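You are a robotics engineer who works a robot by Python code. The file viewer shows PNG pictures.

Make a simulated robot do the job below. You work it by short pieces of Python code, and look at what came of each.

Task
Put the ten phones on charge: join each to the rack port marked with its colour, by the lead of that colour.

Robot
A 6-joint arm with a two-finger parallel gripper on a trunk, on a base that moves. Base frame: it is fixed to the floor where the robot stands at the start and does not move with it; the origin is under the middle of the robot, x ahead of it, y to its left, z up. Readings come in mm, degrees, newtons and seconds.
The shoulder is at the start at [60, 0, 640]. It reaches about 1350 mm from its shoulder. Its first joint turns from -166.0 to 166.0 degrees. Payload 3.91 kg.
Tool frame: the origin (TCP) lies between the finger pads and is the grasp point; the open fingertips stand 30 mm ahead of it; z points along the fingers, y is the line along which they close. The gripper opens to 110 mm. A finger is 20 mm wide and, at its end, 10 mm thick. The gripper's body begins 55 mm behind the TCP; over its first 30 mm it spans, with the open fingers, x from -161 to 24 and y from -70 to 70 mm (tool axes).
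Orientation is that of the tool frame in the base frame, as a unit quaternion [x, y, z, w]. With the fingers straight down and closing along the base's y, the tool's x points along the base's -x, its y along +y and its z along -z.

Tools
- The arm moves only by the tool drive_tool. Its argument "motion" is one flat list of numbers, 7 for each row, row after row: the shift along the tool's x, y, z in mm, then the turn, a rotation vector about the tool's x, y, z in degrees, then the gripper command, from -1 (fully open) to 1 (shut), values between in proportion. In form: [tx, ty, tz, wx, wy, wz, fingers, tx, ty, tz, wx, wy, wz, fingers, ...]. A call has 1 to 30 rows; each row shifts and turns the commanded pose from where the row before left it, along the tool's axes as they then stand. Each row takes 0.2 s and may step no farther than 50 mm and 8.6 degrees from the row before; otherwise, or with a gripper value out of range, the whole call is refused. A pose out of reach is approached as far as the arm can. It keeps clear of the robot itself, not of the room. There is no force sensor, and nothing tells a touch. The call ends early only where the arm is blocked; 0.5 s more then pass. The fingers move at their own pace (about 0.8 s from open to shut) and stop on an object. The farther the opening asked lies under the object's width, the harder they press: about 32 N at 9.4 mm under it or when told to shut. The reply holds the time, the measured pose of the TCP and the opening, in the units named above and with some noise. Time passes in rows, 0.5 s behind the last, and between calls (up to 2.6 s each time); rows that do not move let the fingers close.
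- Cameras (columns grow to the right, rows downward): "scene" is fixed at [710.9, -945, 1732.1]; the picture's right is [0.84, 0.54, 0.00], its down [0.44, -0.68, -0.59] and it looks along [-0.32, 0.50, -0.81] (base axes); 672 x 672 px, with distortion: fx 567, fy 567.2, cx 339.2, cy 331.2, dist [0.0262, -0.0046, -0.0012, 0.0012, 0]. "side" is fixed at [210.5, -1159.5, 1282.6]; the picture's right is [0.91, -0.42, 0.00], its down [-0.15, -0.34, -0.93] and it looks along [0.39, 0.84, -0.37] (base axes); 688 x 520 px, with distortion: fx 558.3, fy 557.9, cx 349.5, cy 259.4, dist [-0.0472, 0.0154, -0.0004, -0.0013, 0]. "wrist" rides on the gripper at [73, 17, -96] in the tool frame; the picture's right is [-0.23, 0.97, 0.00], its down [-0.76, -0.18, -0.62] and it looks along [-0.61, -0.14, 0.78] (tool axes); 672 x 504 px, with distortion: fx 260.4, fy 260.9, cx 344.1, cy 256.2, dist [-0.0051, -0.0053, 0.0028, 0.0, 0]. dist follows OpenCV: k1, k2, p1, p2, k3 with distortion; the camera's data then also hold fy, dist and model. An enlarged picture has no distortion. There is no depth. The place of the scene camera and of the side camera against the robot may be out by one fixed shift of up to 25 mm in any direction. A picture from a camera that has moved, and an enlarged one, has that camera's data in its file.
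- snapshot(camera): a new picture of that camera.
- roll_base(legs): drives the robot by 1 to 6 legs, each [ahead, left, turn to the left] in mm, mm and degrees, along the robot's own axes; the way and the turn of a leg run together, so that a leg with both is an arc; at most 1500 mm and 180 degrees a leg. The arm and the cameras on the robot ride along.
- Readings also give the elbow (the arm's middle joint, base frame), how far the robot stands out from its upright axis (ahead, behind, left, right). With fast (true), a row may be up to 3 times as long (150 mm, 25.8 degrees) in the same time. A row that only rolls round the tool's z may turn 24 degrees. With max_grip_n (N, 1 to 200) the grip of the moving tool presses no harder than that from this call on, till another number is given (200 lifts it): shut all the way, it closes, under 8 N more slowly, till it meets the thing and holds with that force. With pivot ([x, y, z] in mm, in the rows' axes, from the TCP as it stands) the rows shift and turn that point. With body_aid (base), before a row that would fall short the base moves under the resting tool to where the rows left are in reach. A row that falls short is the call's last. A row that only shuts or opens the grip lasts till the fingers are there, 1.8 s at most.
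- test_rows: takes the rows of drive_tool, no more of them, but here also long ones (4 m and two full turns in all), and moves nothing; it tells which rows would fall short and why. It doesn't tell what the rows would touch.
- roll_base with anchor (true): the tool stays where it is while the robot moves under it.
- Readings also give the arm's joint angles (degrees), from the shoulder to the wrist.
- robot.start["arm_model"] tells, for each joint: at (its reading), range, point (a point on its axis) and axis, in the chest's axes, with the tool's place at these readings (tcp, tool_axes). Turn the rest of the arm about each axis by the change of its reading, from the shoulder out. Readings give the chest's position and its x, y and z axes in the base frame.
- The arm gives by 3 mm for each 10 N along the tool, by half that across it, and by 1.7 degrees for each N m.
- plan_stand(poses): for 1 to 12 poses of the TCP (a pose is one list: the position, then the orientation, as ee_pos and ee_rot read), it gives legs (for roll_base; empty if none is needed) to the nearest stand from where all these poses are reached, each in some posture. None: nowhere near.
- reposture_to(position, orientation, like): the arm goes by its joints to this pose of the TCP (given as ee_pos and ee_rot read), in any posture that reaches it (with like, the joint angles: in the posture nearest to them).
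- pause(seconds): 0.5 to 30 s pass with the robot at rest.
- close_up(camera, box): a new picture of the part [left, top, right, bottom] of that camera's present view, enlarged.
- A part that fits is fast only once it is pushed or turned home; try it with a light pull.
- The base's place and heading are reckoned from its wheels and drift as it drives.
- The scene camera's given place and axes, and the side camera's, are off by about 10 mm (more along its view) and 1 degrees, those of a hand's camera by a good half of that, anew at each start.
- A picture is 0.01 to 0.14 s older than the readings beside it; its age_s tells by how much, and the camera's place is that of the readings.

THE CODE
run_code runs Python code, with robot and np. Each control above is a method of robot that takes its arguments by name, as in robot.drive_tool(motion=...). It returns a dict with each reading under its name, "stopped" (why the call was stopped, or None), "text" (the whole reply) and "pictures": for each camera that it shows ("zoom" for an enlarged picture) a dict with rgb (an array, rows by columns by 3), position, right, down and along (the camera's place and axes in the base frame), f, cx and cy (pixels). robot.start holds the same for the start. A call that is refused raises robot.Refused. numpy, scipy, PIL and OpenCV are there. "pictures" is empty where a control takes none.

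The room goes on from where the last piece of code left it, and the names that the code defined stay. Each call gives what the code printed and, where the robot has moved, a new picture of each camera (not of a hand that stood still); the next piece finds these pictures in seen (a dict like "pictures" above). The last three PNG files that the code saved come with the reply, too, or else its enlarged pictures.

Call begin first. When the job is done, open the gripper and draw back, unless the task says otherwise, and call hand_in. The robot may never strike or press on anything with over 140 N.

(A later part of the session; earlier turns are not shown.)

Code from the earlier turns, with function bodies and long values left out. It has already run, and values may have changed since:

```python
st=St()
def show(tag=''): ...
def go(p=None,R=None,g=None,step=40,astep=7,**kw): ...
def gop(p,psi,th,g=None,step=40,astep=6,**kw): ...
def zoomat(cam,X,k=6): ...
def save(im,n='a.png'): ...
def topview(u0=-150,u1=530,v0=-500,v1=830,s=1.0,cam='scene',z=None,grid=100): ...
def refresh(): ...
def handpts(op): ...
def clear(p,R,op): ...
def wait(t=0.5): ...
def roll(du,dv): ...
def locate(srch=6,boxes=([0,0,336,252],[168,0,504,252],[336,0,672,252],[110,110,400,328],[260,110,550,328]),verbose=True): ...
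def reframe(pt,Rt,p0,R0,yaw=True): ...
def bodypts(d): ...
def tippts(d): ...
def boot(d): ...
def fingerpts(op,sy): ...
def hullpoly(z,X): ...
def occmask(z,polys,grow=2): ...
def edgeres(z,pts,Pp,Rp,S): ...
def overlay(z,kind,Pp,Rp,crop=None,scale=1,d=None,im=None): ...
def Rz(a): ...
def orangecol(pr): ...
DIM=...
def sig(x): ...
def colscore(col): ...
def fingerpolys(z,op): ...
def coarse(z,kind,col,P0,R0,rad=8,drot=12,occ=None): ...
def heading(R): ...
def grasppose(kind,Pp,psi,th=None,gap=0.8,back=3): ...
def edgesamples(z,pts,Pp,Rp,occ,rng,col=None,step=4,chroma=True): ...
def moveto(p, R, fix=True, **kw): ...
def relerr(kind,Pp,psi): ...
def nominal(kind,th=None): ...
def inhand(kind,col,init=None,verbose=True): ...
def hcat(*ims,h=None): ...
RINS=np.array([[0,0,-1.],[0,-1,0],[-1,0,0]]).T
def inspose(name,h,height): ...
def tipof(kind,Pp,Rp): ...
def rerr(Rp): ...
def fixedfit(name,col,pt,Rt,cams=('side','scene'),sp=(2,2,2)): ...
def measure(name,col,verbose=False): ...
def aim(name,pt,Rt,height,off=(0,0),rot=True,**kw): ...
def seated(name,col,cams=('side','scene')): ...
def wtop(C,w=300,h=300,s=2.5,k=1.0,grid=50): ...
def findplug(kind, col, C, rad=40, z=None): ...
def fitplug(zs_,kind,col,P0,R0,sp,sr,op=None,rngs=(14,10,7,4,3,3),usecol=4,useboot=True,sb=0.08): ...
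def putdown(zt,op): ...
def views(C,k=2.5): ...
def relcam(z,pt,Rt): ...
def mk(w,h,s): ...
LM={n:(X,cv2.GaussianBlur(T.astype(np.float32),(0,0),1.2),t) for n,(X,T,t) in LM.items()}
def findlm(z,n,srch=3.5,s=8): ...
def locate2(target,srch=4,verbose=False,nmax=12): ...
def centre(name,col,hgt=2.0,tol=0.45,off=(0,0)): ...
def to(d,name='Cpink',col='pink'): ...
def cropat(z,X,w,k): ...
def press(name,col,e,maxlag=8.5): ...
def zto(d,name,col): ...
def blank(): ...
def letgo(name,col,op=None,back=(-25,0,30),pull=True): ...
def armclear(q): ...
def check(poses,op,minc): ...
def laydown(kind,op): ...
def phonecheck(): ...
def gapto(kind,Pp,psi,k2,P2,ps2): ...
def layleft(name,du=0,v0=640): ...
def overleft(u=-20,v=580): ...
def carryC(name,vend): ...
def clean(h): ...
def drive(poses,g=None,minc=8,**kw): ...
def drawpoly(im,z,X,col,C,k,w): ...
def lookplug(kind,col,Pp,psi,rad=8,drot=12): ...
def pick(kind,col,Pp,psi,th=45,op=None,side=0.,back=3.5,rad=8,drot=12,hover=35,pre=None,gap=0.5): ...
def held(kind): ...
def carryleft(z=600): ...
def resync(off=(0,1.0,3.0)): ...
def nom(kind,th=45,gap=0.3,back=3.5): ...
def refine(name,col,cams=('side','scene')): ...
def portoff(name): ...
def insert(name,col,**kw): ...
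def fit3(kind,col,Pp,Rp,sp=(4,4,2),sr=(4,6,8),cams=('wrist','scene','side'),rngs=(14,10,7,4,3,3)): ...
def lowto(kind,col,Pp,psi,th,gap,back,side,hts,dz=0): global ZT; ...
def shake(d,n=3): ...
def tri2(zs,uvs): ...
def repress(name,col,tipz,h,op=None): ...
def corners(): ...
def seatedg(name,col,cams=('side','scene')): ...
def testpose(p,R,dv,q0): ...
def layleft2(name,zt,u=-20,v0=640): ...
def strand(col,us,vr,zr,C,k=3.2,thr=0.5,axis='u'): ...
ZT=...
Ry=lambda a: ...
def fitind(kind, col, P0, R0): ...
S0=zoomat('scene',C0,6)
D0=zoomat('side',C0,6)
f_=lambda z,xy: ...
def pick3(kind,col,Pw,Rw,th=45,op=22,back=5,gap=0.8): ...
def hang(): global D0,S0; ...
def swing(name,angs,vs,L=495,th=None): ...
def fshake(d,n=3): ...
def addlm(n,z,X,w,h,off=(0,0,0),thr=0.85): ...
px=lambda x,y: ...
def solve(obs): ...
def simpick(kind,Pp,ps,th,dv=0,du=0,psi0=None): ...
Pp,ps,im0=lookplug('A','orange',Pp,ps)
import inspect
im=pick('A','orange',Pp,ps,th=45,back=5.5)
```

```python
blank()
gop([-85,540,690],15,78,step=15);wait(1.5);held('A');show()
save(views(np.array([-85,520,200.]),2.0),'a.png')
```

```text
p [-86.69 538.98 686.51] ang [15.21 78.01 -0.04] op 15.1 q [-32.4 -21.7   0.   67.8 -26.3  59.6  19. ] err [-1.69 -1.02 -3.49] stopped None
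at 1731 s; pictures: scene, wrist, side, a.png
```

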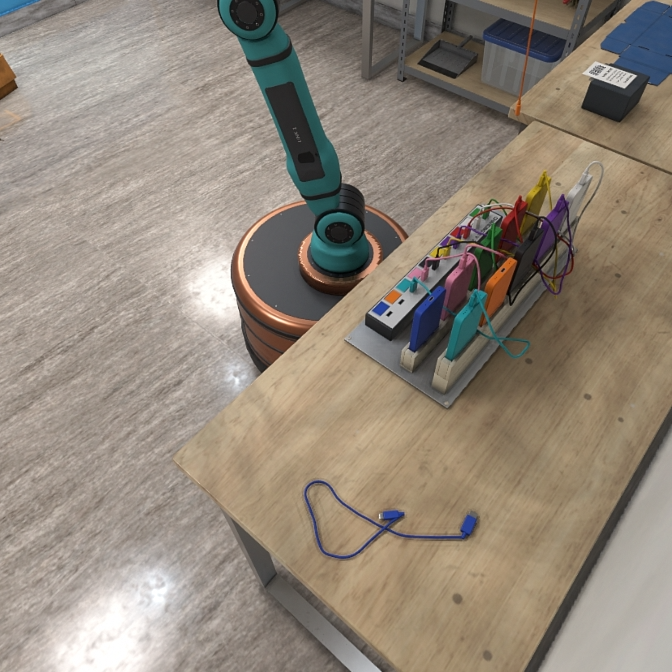

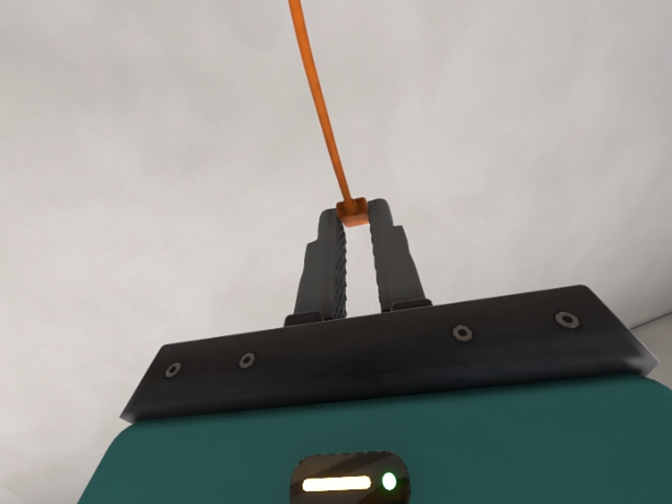

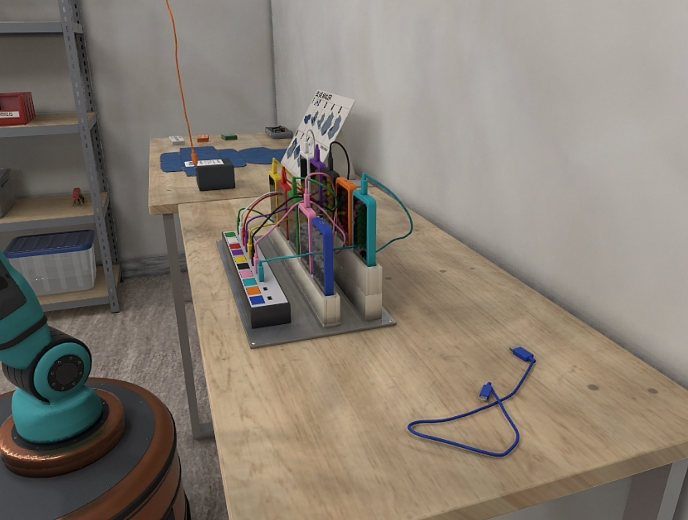

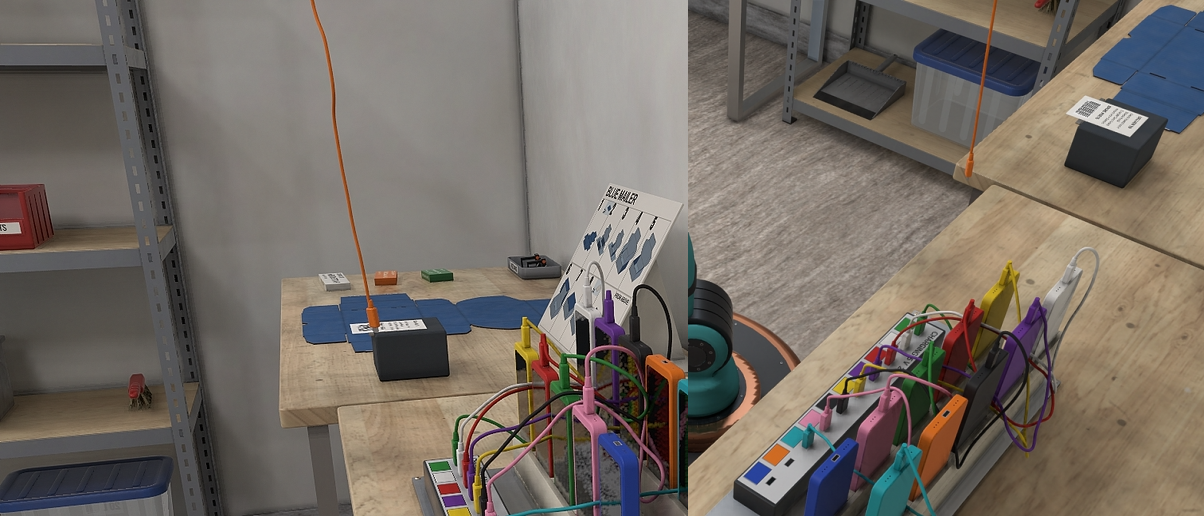

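```python
blank()
roll(0,-480);show();held('A')
gop([-80,-150,680],0,77,step=15);gop([-45,-355,600],-15,75,step=12);wait(6);held('A');show()
save(hang(),'a.png')
```

```text
t: 1737.0
ee_pos: [330.5, -308.8, 1576.5]
ee_rot: [-0.059, 0.772, 0.048, 0.631]
opening: 15.1
joint angles: [-32.6, -21.7, 0.0, 68.0, -26.9, 59.3, 19.4]
elbow: [-177.7, -531.0, 1207.3]
robot x, y, heading: [-89.5, -434.9, -0.4]
stands out: [450.0, 305.0, 305.0, 305.0]
chest position: [-27.7, -438.8, 638.1]
chest axes: [[1.0, -0.0086, -0.0007], [0.0086, 1.0, 0.0002], [0.0007, -0.0002, 1.0]]
 p [-89.93  51.1  687.23] ang [14.95 78.43 -0.13] op 15.1 q [-32.6 -21.7   0.   68.  -26.9  59.3  19.4] err [0. 0. 0.] stopped None
 p [ -43.64 -356.24  600.22] ang [-15.14  75.02   0.08] op 15.1 q [ 49.6 -20.7   0.   78.3  34.7  54.9 -29.8] err [ 1.36 -1.24  0.22] stopped None
boot [ -32.64 -359.14  578.69]
at 1754 s; pictures: scene, wrist, side, a.png
```

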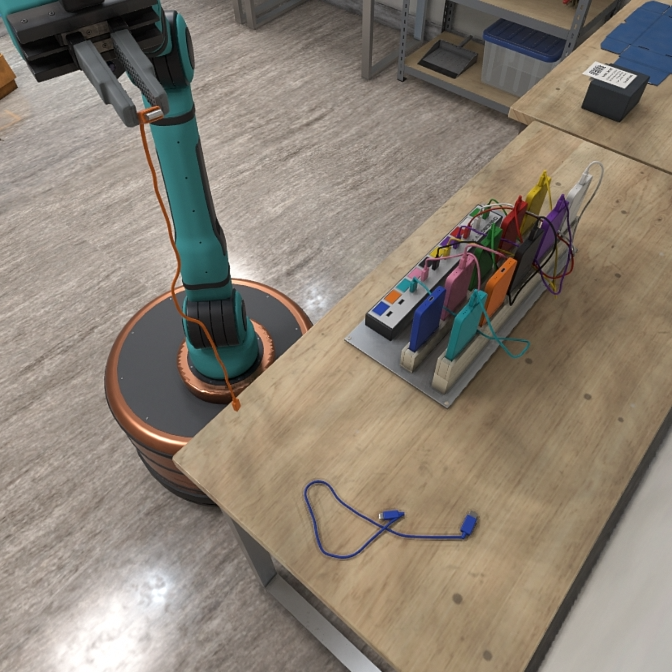

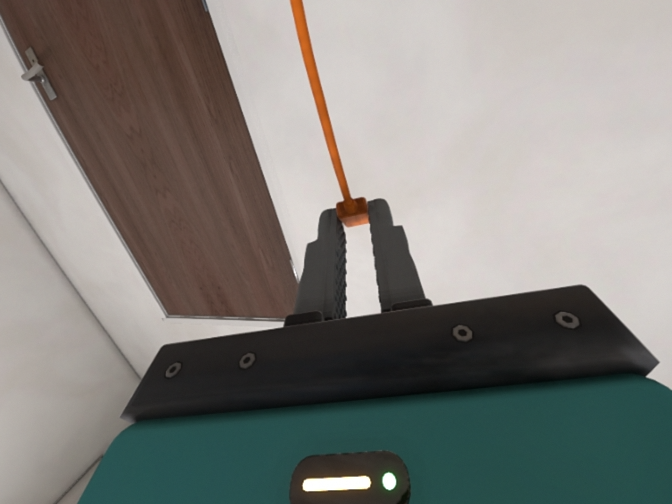

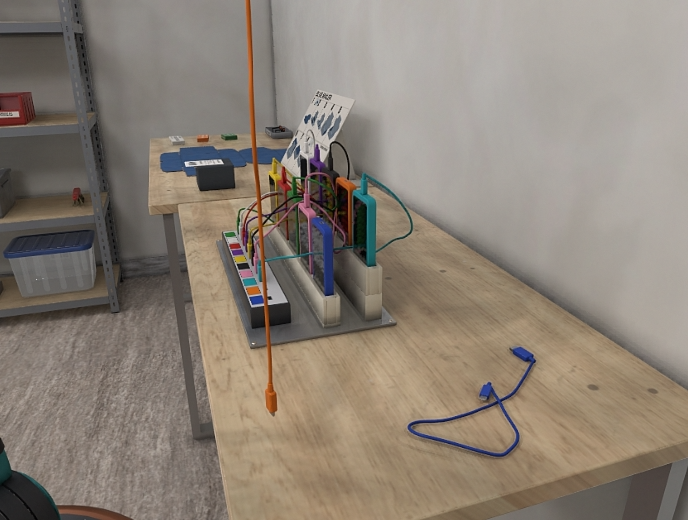

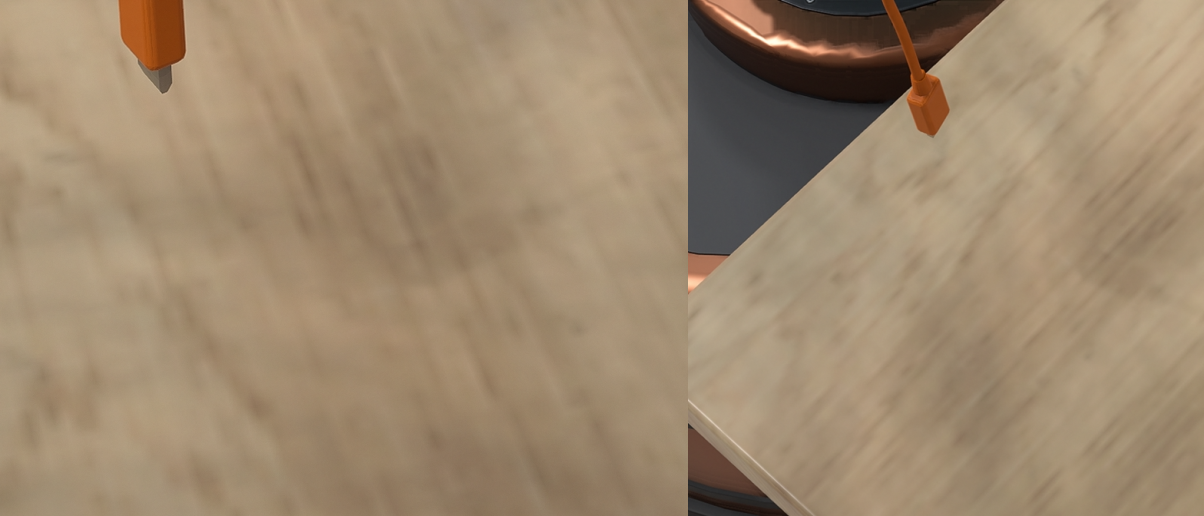

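```python
blank()
print(D0['rgb'].shape,S0['rgb'].shape,DIM)
k=S0['rgb'].shape[0]/516
T=tri2([D0,S0],[(157,80),((932-688)*k,135*k)]);print(T)
print(RINS)
wait(5)
zs_=[zoomat(c,T+[0,0,15],6) for c in('side','scene')]
save(np.hstack([cropat(z,T+[0,0,15],200,3) for z in zs_]),'a.png')
```

```text
(516, 688, 3) (672, 672, 3) {'A': {'L': 28, 'W': 15.95, 'H': 9.0, 'r': 1.95, 'tl': 9.0, 'tw': 12.0, 'th': 4.5}, 'C': {'L': 24, 'W': 12.4, 'H': 8.0, 'r': 1.95, 'tl': 6.5, 'tw': 8.3, 'th': 2.6}}
[ -58.89 -335.2    26.03]
[[ 0.  0. -1.]
 [ 0. -1.  0.]
 [-1.  0.  0.]]
at 1759 s; pictures: scene, wrist, side, a.png
```

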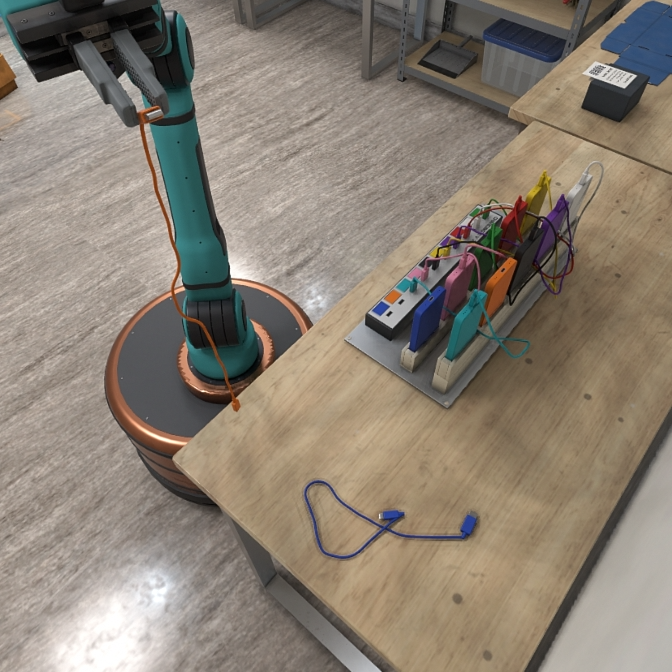

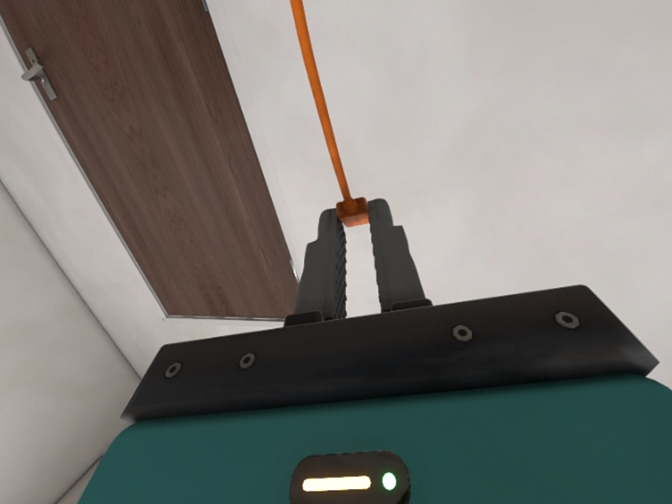

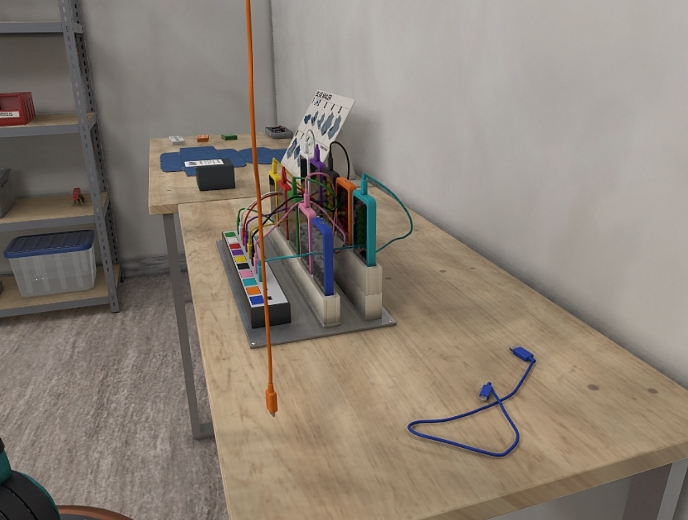

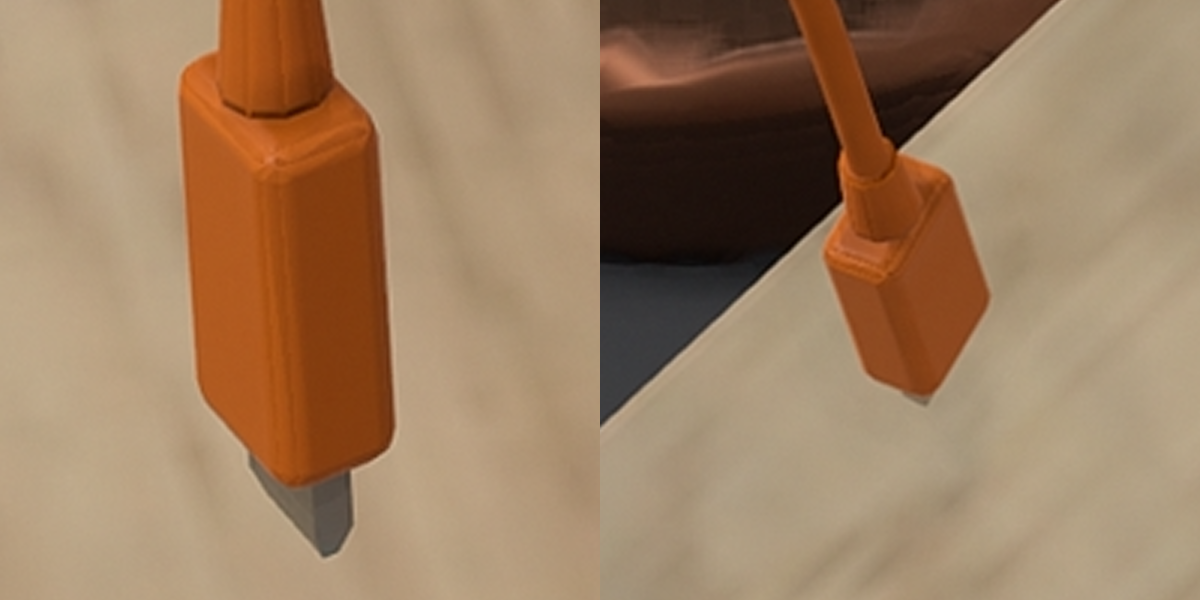

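```python
blank()
def hangfit(col,T):
    zs_=[zoomat(c,T+[0,0,15],6) for c in('side','scene')];best=None
    for a in range(0,180,30):
        R0=Rz(a)@RINS;P0=T+[0,0,17]
        P2,R2,info=fitplug(zs_,'C',col,P0,R0,np.array([5,5,5.]),np.array([20,8,8.]),None,rngs=(20,14,10,7,4,3),usecol=6)
        print(a,P2,'normal',R2[:,2],'axis',R2[:,0],info['n'],info['med'])
        if best is None or info['med']/info['n']<best[2]['med']/best[2]['n']: best=(P2,R2,info)
    P2,R2,info=best
    return P2,R2,np.hstack([overlay(z,'C',P2,R2,crop=220,scale=2.5) for z in zs_])
P2,R2,im=hangfit('orange',T);save(im,'a.png');print(tipof('C',P2,R2),R2)
```

```text
0 [ -59.28 -333.56   42.89] normal [-0.96 -0.27 -0.  ] axis [-0.    0.02 -1.  ] 219 0.14
30 [ -59.28 -333.56   42.89] normal [-0.96 -0.27 -0.  ] axis [-0.    0.02 -1.  ] 219 0.14
60 [ -59.28 -333.56   42.89] normal [-0.96 -0.27 -0.  ] axis [-0.    0.02 -1.  ] 219 0.14
90 [ -59.34 -334.3    43.23] normal [ 0.84 -0.51  0.18] axis [-0.07 -0.43 -0.9 ] 177 0.25
120 [ -59.21 -333.58   42.96] normal [ 0.86 -0.51 -0.01] axis [ 0.    0.01 -1.  ] 161 0.18
150 [ -59.21 -333.58   42.97] normal [ 0.86 -0.51 -0.  ] axis [ 0.    0.01 -1.  ] 161 0.18
[ -59.32 -333.28   24.39] [[-0.    0.27 -0.96]
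 [ 0.02 -0.96 -0.27]
 [-1.   -0.02 -0.  ]]
at 1759 s; pictures: a.png
```

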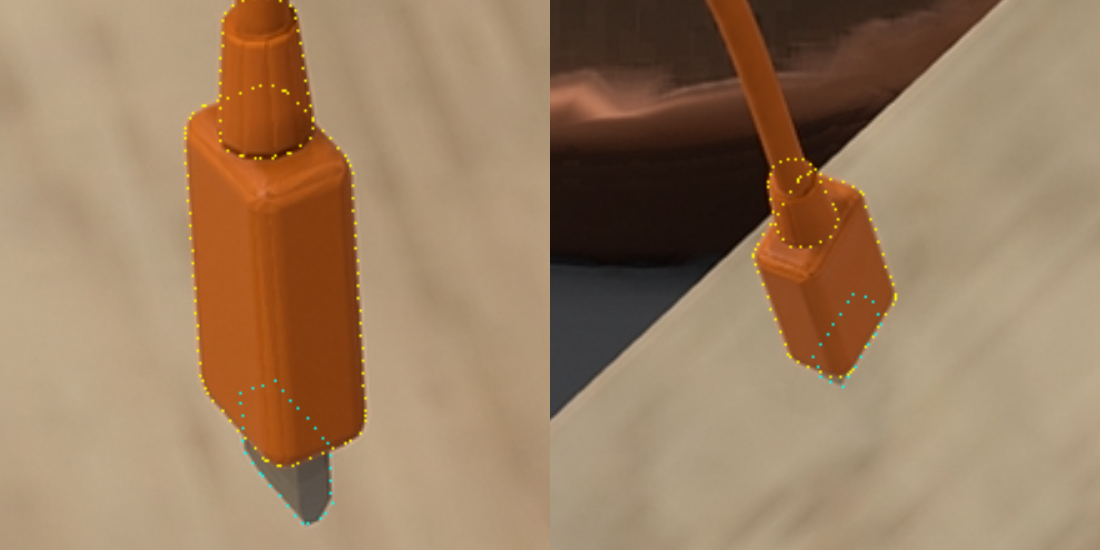

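```python
blank()
gop([-30,-365,570],45,75,step=10,astep=3);wait(10);held('A');show()
P2,R2,im=hangfit('orange',np.array([-56,-367,-6.]));save(im,'a.png');print(tipof('C',P2,R2),R2)
save(hang(),'b.png')
```

```text
p [ -30.32 -366.14  570.03] ang [45.08 74.66  0.31] op 15.1 q [ 61.9  -5.    0.   69.1  80.8 106.5 -66.8] err [-0.32 -1.14  0.03] stopped None
0 [ -55.34 -364.49   15.08] normal [-0.73  0.68  0.06] axis [-0.03  0.06 -1.  ] 39 0.75
30 [ -47.47 -371.18    8.96] normal [-0.98  0.18 -0.07] axis [ 0.05 -0.14 -0.99] 48 0.93
60 [ -51.94 -362.41    6.6 ] normal [-0.03 -0.98  0.17] axis [-0.04 -0.17 -0.98] 33 0.5
90 [ -55.19 -363.64   11.45] normal [ 0.31 -0.94 -0.15] axis [-0.24  0.08 -0.97] 46 0.57
120 [ -53.72 -365.65    9.57] normal [ 0.68 -0.73 -0.05] axis [-0.16 -0.08 -0.98] 44 0.99
150 [ -52.43 -365.58   16.53] normal [ 0.96 -0.24 -0.14] axis [-0.13  0.06 -0.99] 35 0.91
[ -59.56 -362.16   -6.47] [[-0.24  0.92  0.31]
 [ 0.08  0.34 -0.94]
 [-0.97 -0.2  -0.15]]
boot [ -22.5  -358.08  548.44]
at 1774 s; pictures: scene, wrist, side, a.png, b.png
```

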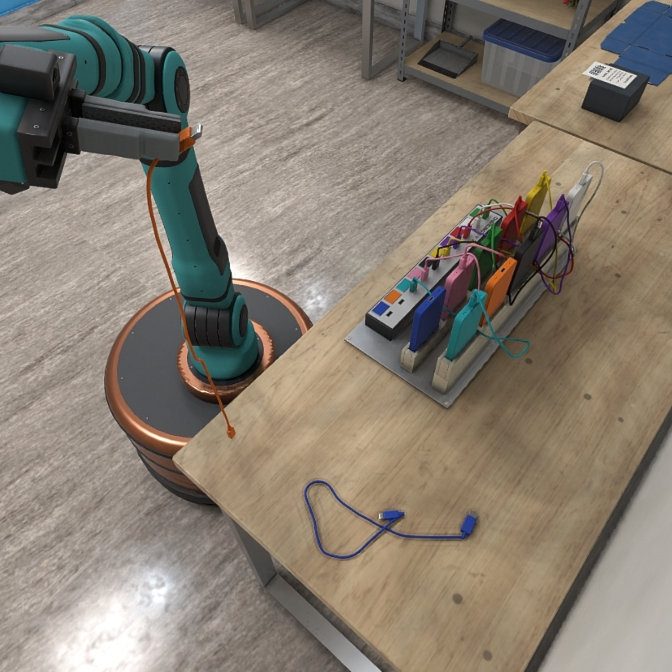

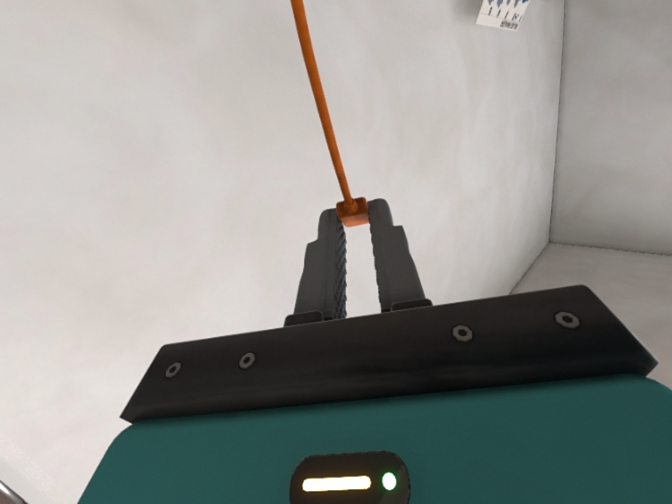

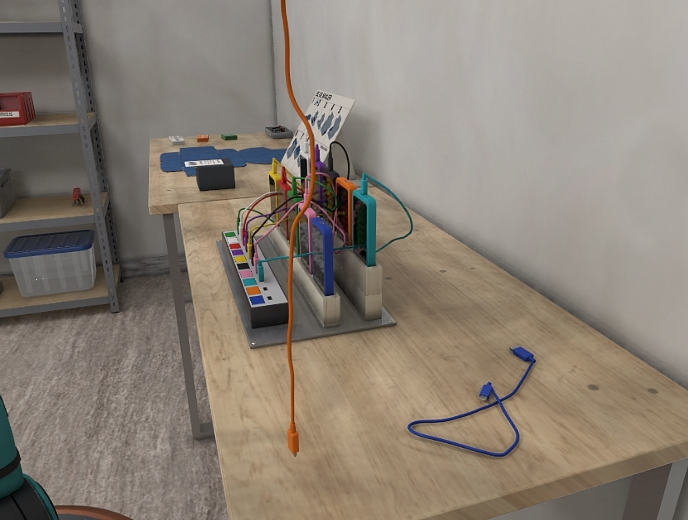

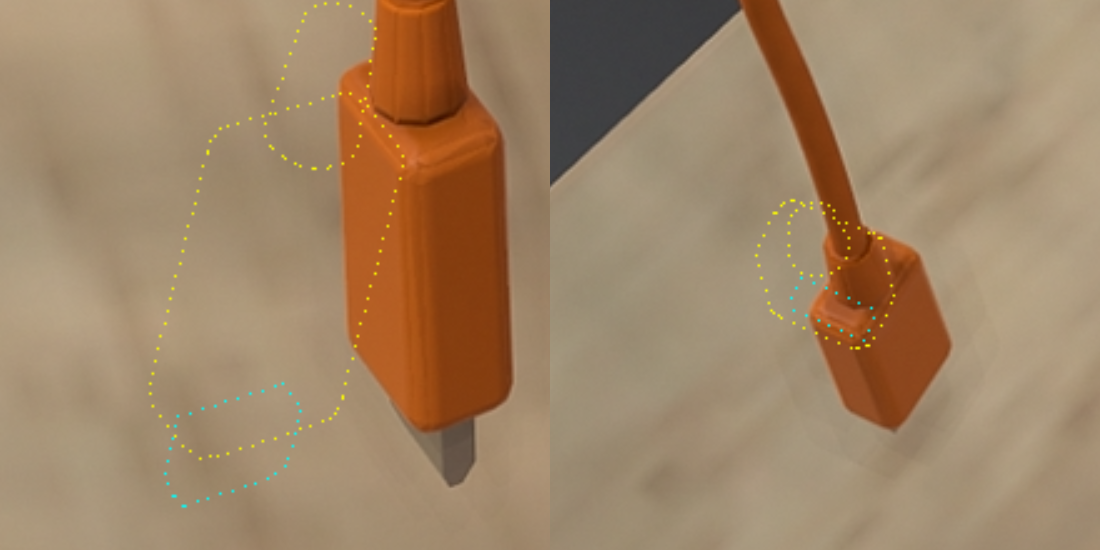

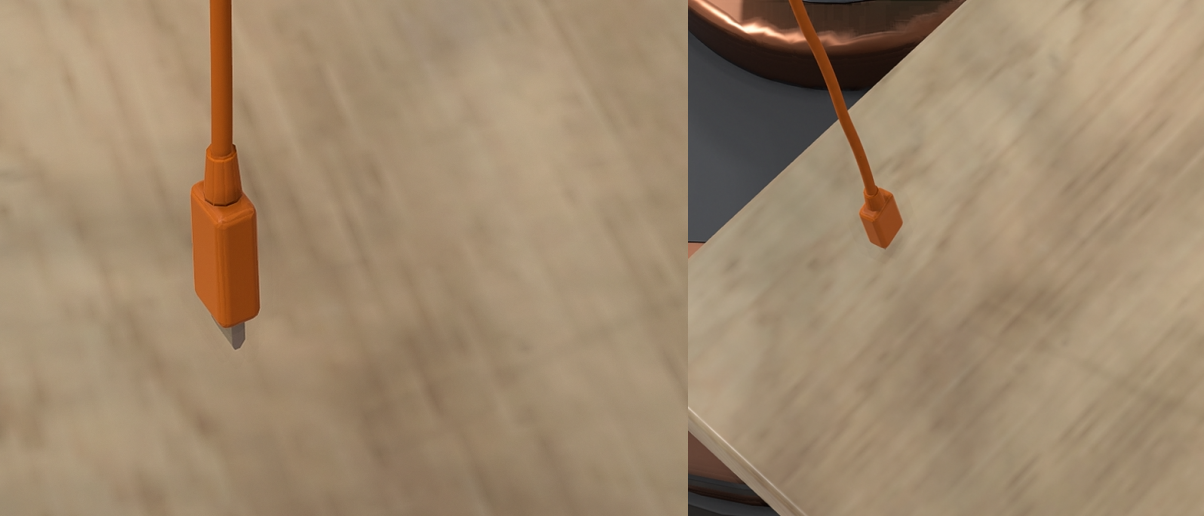

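```python
blank()
T=tri2([D0,S0],[(232,340),((885-688)*k,246*k)]);print(T)
P2,R2,im=hangfit('orange',T);T=tipof('C',P2,R2);print(T)
off=T-st.cp;print(off)
p=np.array([22,-345,ZT+15])-off
gop(p,45,75,step=6);wait(8)
P2,R2,im=hangfit('orange',np.array([22,-345,ZT+15]));T=tipof('C',P2,R2);print(T);save(im,'a.png')
```

```text
[ -44.79 -366.93   -4.95]
0 [ -45.08 -364.64   12.72] normal [-0.98 -0.22  0.  ] axis [-0.01  0.01 -1.  ] 216 0.17
30 [ -45.08 -364.64   12.72] normal [-0.98 -0.22  0.  ] axis [-0.01  0.01 -1.  ] 216 0.17
60 [ -45.8  -364.68   12.35] normal [-0.15 -0.98  0.15] axis [-0.08 -0.14 -0.99] 134 1.1
90 [ -45.14 -365.2    13.25] normal [ 0.82 -0.54  0.2 ] axis [-0.1  -0.48 -0.87] 169 0.28
120 [ -45.02 -364.68   12.88] normal [ 0.84 -0.54 -0.01] axis [-0.    0.01 -1.  ] 147 0.2
150 [ -45.02 -364.68   12.86] normal [ 0.84 -0.54 -0.01] axis [-0.    0.01 -1.  ] 148 0.19
[ -45.22 -364.38   -5.78]
[ -15.22    0.62 -575.78]
0 [  20.78 -344.52  -15.72] normal [-0.96 -0.28  0.02] axis [-0.02 -0.01 -1.  ] 146 0.11
30 [  18.66 -351.47   -9.71] normal [-0.39 -0.92  0.03] axis [-0.02 -0.03 -1.  ] 153 0.44
60 [  20.69 -344.77  -15.48] normal [-0.39 -0.92  0.02] axis [-0.02 -0.01 -1.  ] 125 0.08
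90 [  21.08 -343.83  -13.86] normal [ 0.53 -0.85  0.06] axis [-0.04 -0.09 -0.99] 120 0.08
120 [  21.06 -343.87  -13.85] normal [ 0.53 -0.84  0.06] axis [-0.04 -0.1  -0.99] 120 0.08
150 [  21.   -344.06  -13.99] normal [ 0.54 -0.84  0.08] axis [-0.05 -0.13 -0.99] 118 0.09
[  20.38 -345.01  -33.97]
at 1785 s; pictures: scene, wrist, side, a.png
```

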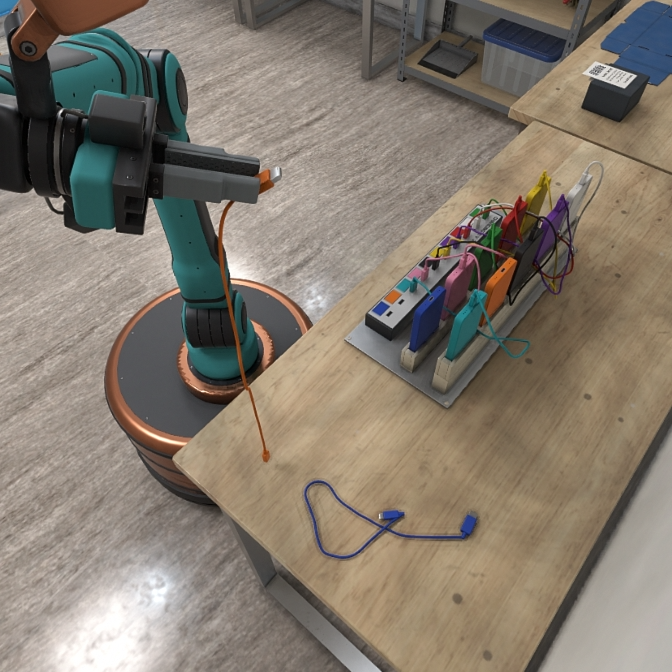

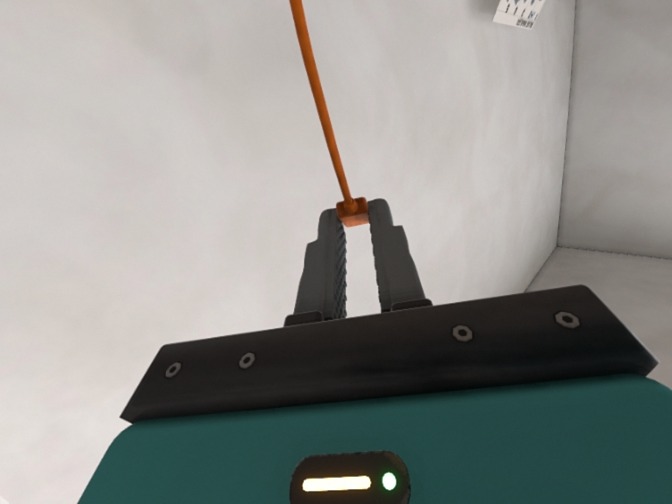

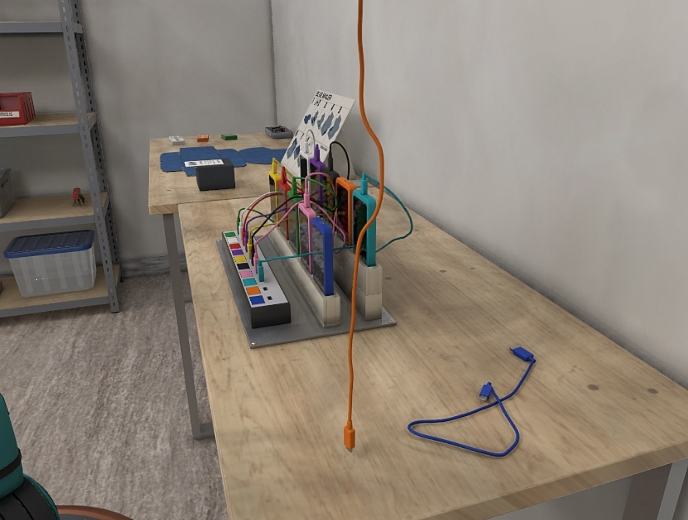

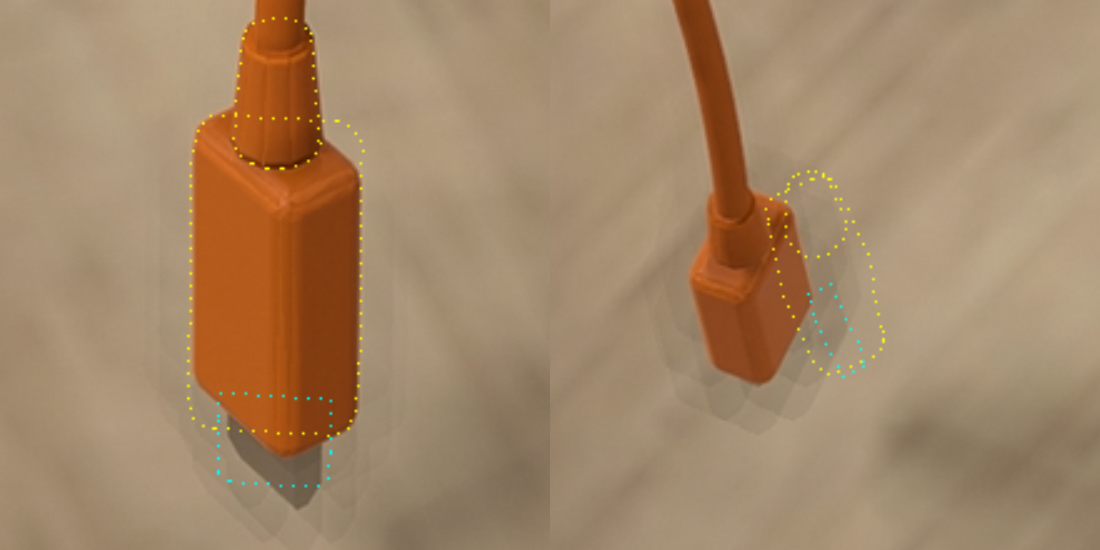

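```python
blank()
p=st.cp+[0,0,-16];gop(p,45,75,step=4)
d=np.array([np.cos(np.radians(197)),np.sin(np.radians(197)),0])
gop(p+d*25+[0,0,-6],45,75,step=4);gop(p+d*55+[0,0,-25],45,75,step=5);gop(p+d*80+[0,0,-50],45,75,step=5);wait(1)
save(views(np.array([0,-355,ZT+10]),5),'a.png');show()
```

```text
p [ -39.04 -369.06  483.04] ang [44.94 74.8   0.22] op 15.1 q [ 63.1  -9.2   0.   83.3  78.3 105.8 -77.2] err [ 0.24 -0.05  0.46] stopped None
at 1795 s; pictures: scene, wrist, side, a.png
```

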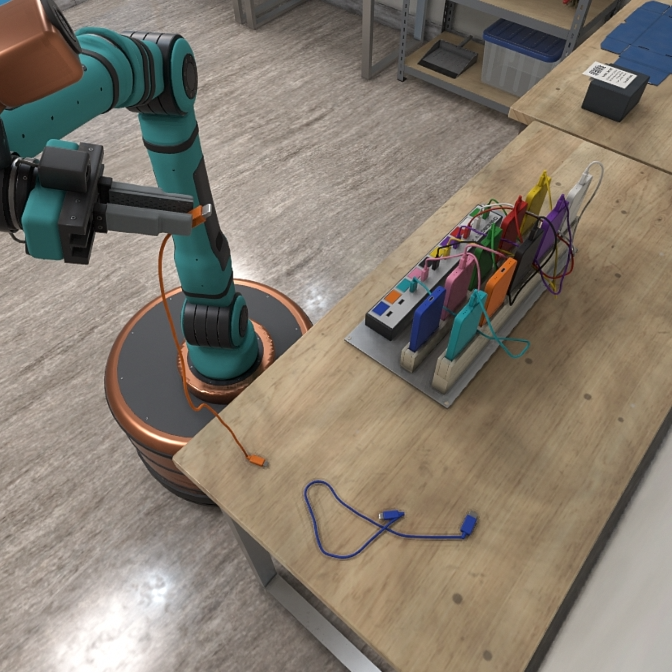

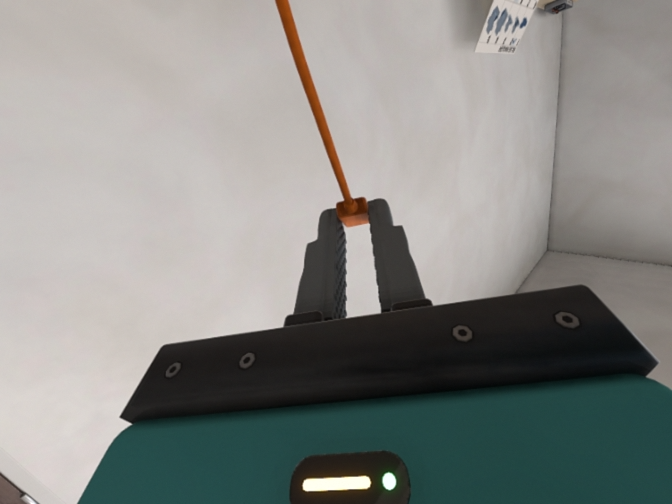

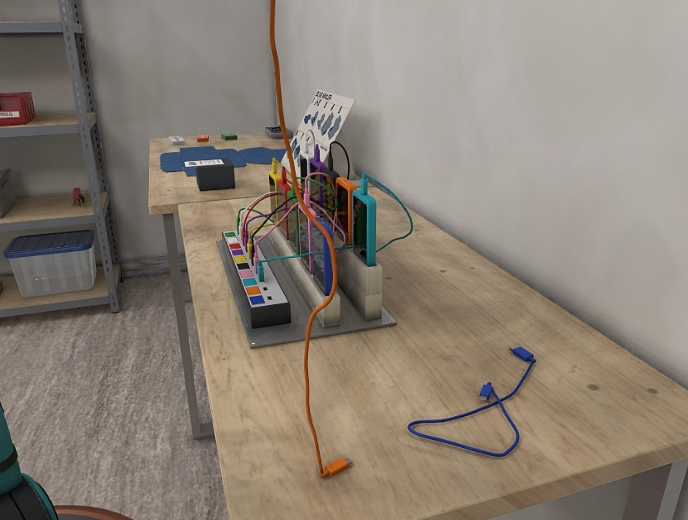

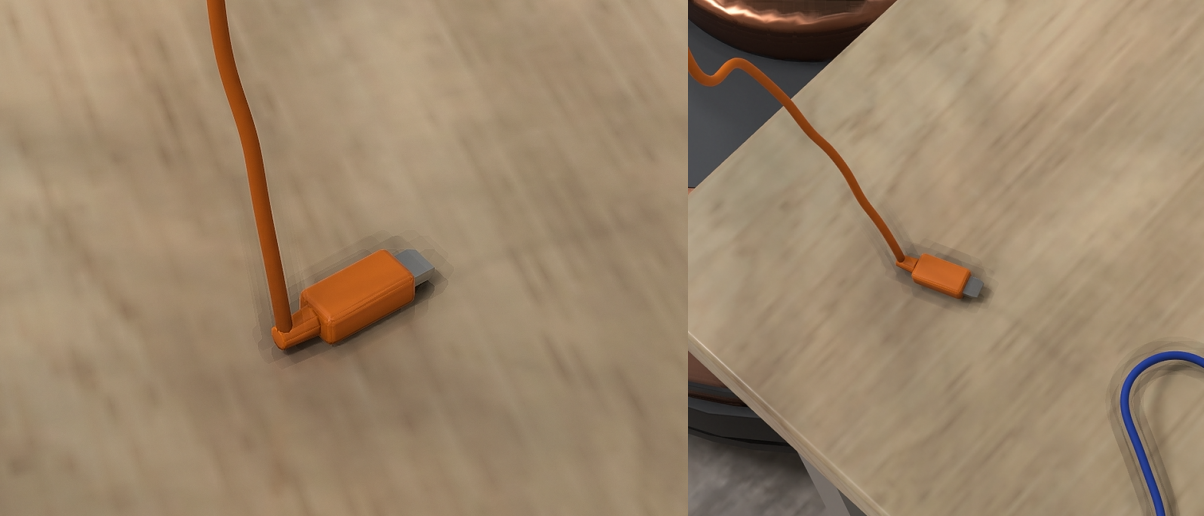

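```python
blank()
gop([-50,-260,460],35,65,step=12);gop([-55,-190,425],30,55,step=12);gop([-55,-100,340],55,30,step=12);gop([-55,-20,240],115,5,step=12);wait();held('A');show()
save(views(np.array([-20,-150,80.]),1.8),'a.png')
```

```text
p [-57.1  -21.02 240.7 ] ang [114.86   5.01  -0.07] op 14.7 q [  -6.1  -18.8    0.   101.     4.9   98.8 -102.4] err [-2.1  -1.02  0.7 ] stopped None
at 1806 s; pictures: scene, wrist, side, a.png
```

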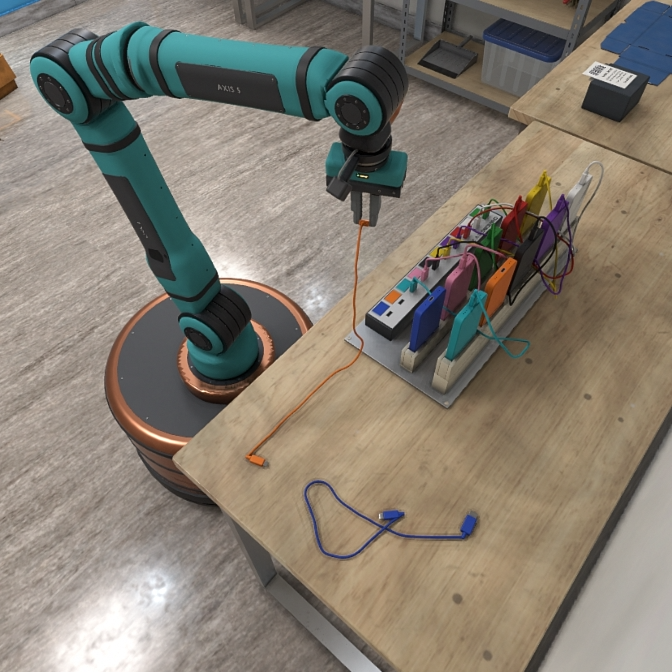

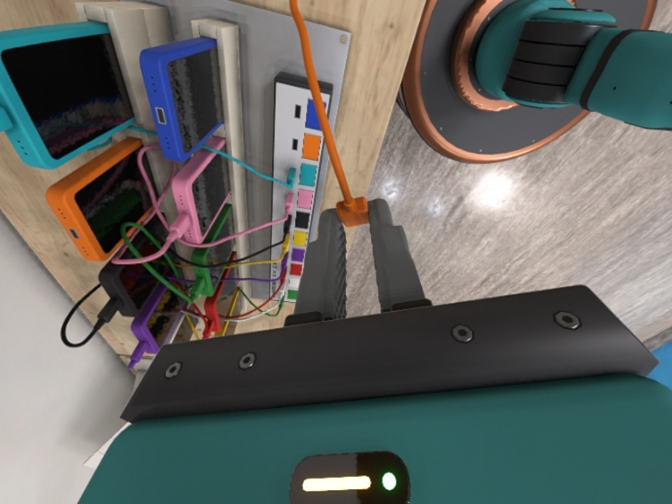

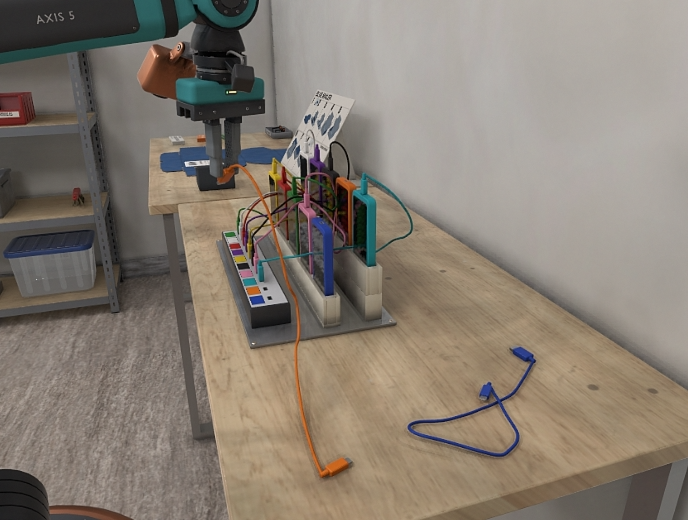

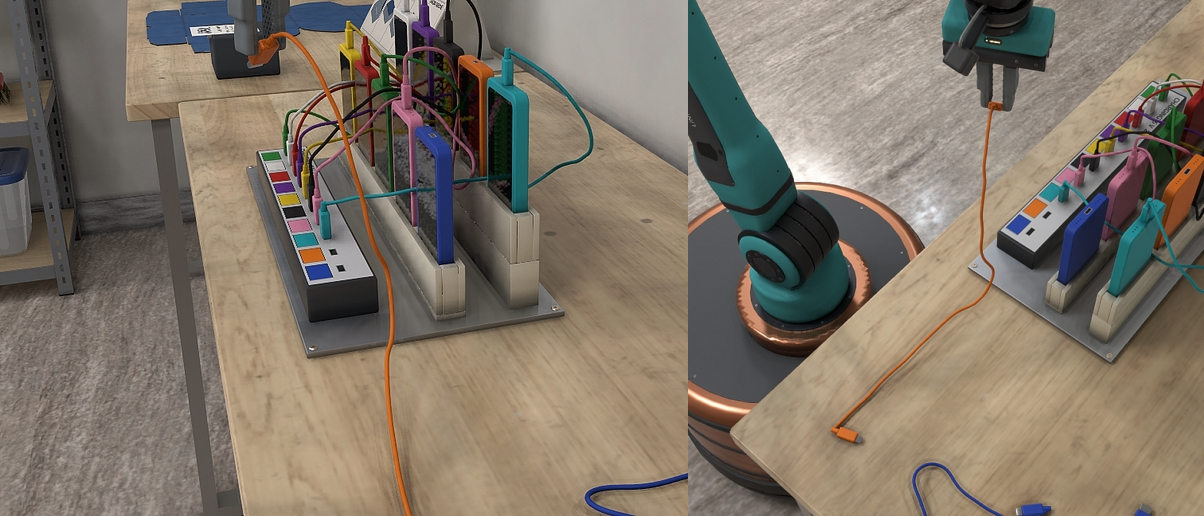

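```python
blank()
gop([-45,18,150],180,-45,step=12);wait();held('A');show()
print([n for n in LM if n not in st.used])
pt,Rt=locate2('Aorange',srch=12,verbose=True);print(pt-st.p)
save(st.w['rgb'],'a.png')
```

```text
p [-46.62  16.87 149.52] ang [-180.    -44.87   -0.09] op 14.7 q [ -23.7  -31.8    0.   124.8  -27.    49.4 -139.8] err [-1.62 -1.13 -0.48] stopped None
['Ablue', 'Sblue', 'Aorange', 'Sorange', 'Steal', 'Spink', 'Sblack', 'Syellow', 'Spurple', 'Sred', 'Swhite', 'Sgreen', 'Cblue', 'Dblue-1', 'Dblue1', 'Dpink-1', 'Dpink1', 'Dgreen-1', 'Dgreen1', 'Dred-1', 'Dred1', 'Dyellow-1', 'Dyellow1', 'Dteal-1', 'Dteal1', 'Corange', 'Dorange-1', 'Dorange1', 'Dpurple-1', 'Dpurple1', 'Dwhite-1', 'Dwhite1', 'TH', 'TV', 'T2', 'TK1', 'TK2', 'K0', 'K1', 'K3', 'K4']
  marks ['Sblack', 'Dpink-1', 'Dblue1', 'Syellow', 'Cblue', 'Dpink1', 'Dblue-1', 'Spurple', 'Dgreen1', 'Sred', 'T2', 'Dred-1'] e [0.44 0.69 0.91 0.59 1.13 0.73 0.91 0.13 1.15 0.58 1.74 1.5 ] dp [ 1.83  8.15 -0.63] dr [0.04 0.06 0.35]
[ 1.83  8.15 -0.63]
at 1810 s; pictures: scene, wrist, side, a.png
```

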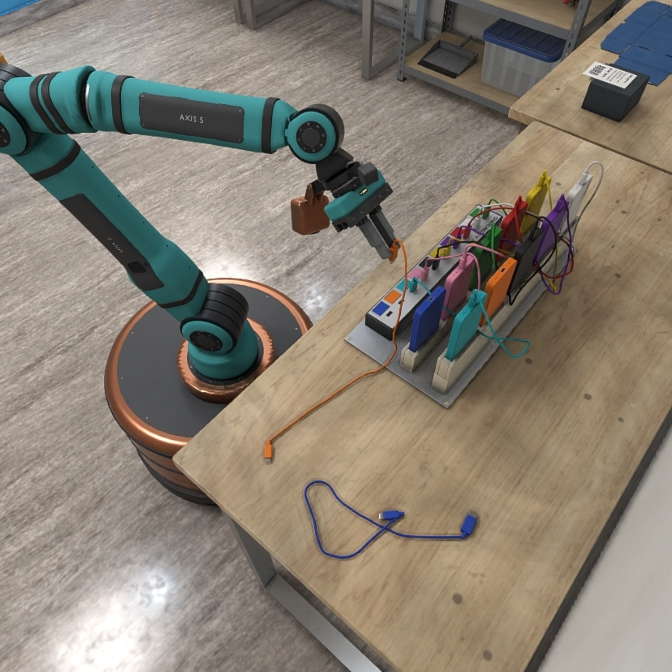

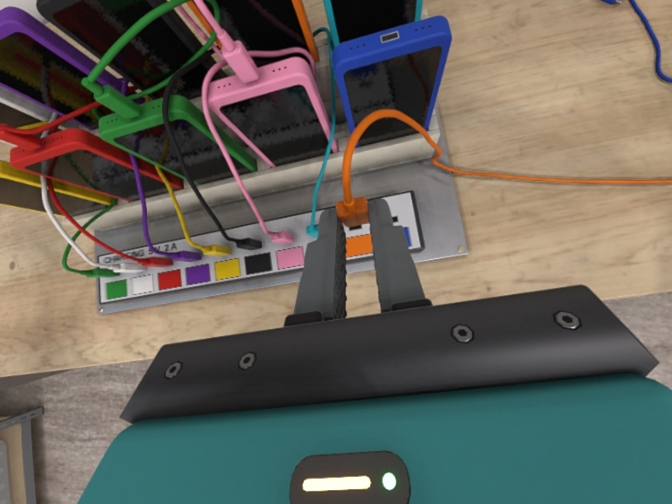

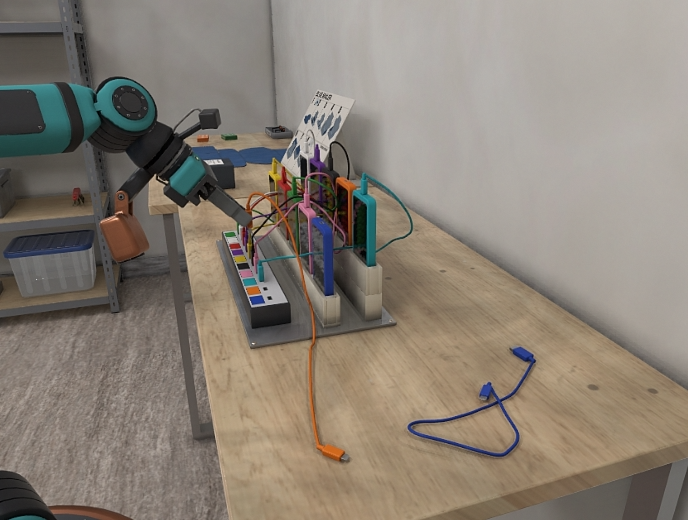

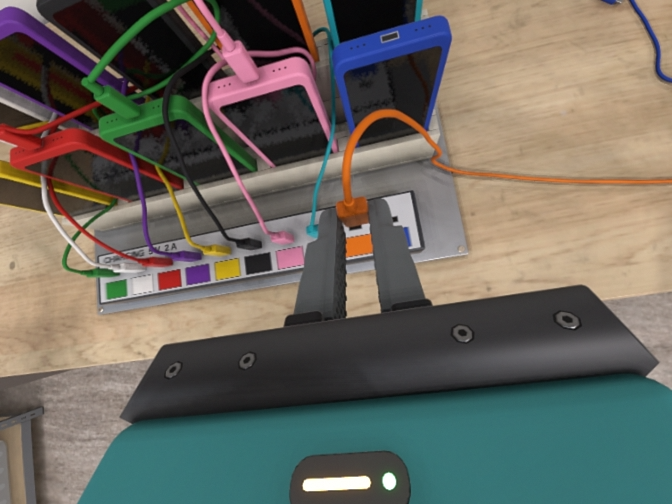

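```python
blank()
reframe(pt,Rt,st.p,st.R)
pt,Rt=locate2('Aorange',srch=5,verbose=True);reframe(pt,Rt,st.p,st.R)
print({n:LM[n][0].round(1).tolist() for n in LM if n[0] in 'TK'})
p,R=inspose('Aorange',st.h,30);go(p+[-8,0,25],R,step=10);go(p,R,step=8);wait();held('A')
pt,Rt,im=refine('Aorange','orange');save(im,'a.png');measure('Aorange','orange',verbose=True);show();corners()
```

```text
marks ['Sblack', 'Dpink-1', 'Dblue1', 'Syellow', 'Cblue', 'Dpink1', 'Dblue-1', 'Spurple', 'Dgreen1', 'Sred', 'T2', 'Dred-1'] e [0.66 0.51 0.85 0.54 1.3  0.63 0.7  0.17 1.23 0.52 1.85 1.11] dp [ 0.02 -0.05  0.01] dr [0.05 0.06 0.01]
{'TH': [18.6, 345.9, 0.0], 'TV': [18.8, 278.4, 0.0], 'T2': [18.6, 266.3, 0.0], 'TK1': [24.5, 364.9, 0.0], 'TK2': [-32.2, 364.9, 0.0], 'K0': [426.2, 92.4, -42.2], 'K1': [364.6, 98.5, -42.2], 'K3': [311.9, 711.8, -42.2], 'K4': [152.9, 753.9, -42.2]}
  refine x [-0.9   0.07  0.1   0.17 -0.8  -0.02 -0.03 -0.06  0.08] [71, 60, 61] 0.32
  marks ['Spink', 'Sblack', 'Syellow', 'Spurple', 'Sred', 'T2', 'TV', 'Swhite', 'Sgreen', 'TK2'] e [0.16 0.31 0.57 0.09 0.73 1.1  0.88 0.27 0.6  0.54] dp [ 0.64 -0.03  1.66] dr [-0.07  0.08 -0.04]
  wrist: tip [-2.07 -1.33 30.34] rot [-0.23  1.    0.07]
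 p [-26.47  36.89  72.18] ang [-179.72  -44.33    0.18] op 14.7 q [ -23.8  -28.9    0.   131.   -31.4   41.9 -133.6] err [-2.14 -1.15 -2.14] stopped None
finger corners in plug frame [[8.2, -0.1, 10.2], [-6.0, -0.1, -3.8]]
at 1814 s; pictures: scene, wrist, side, a.png
```

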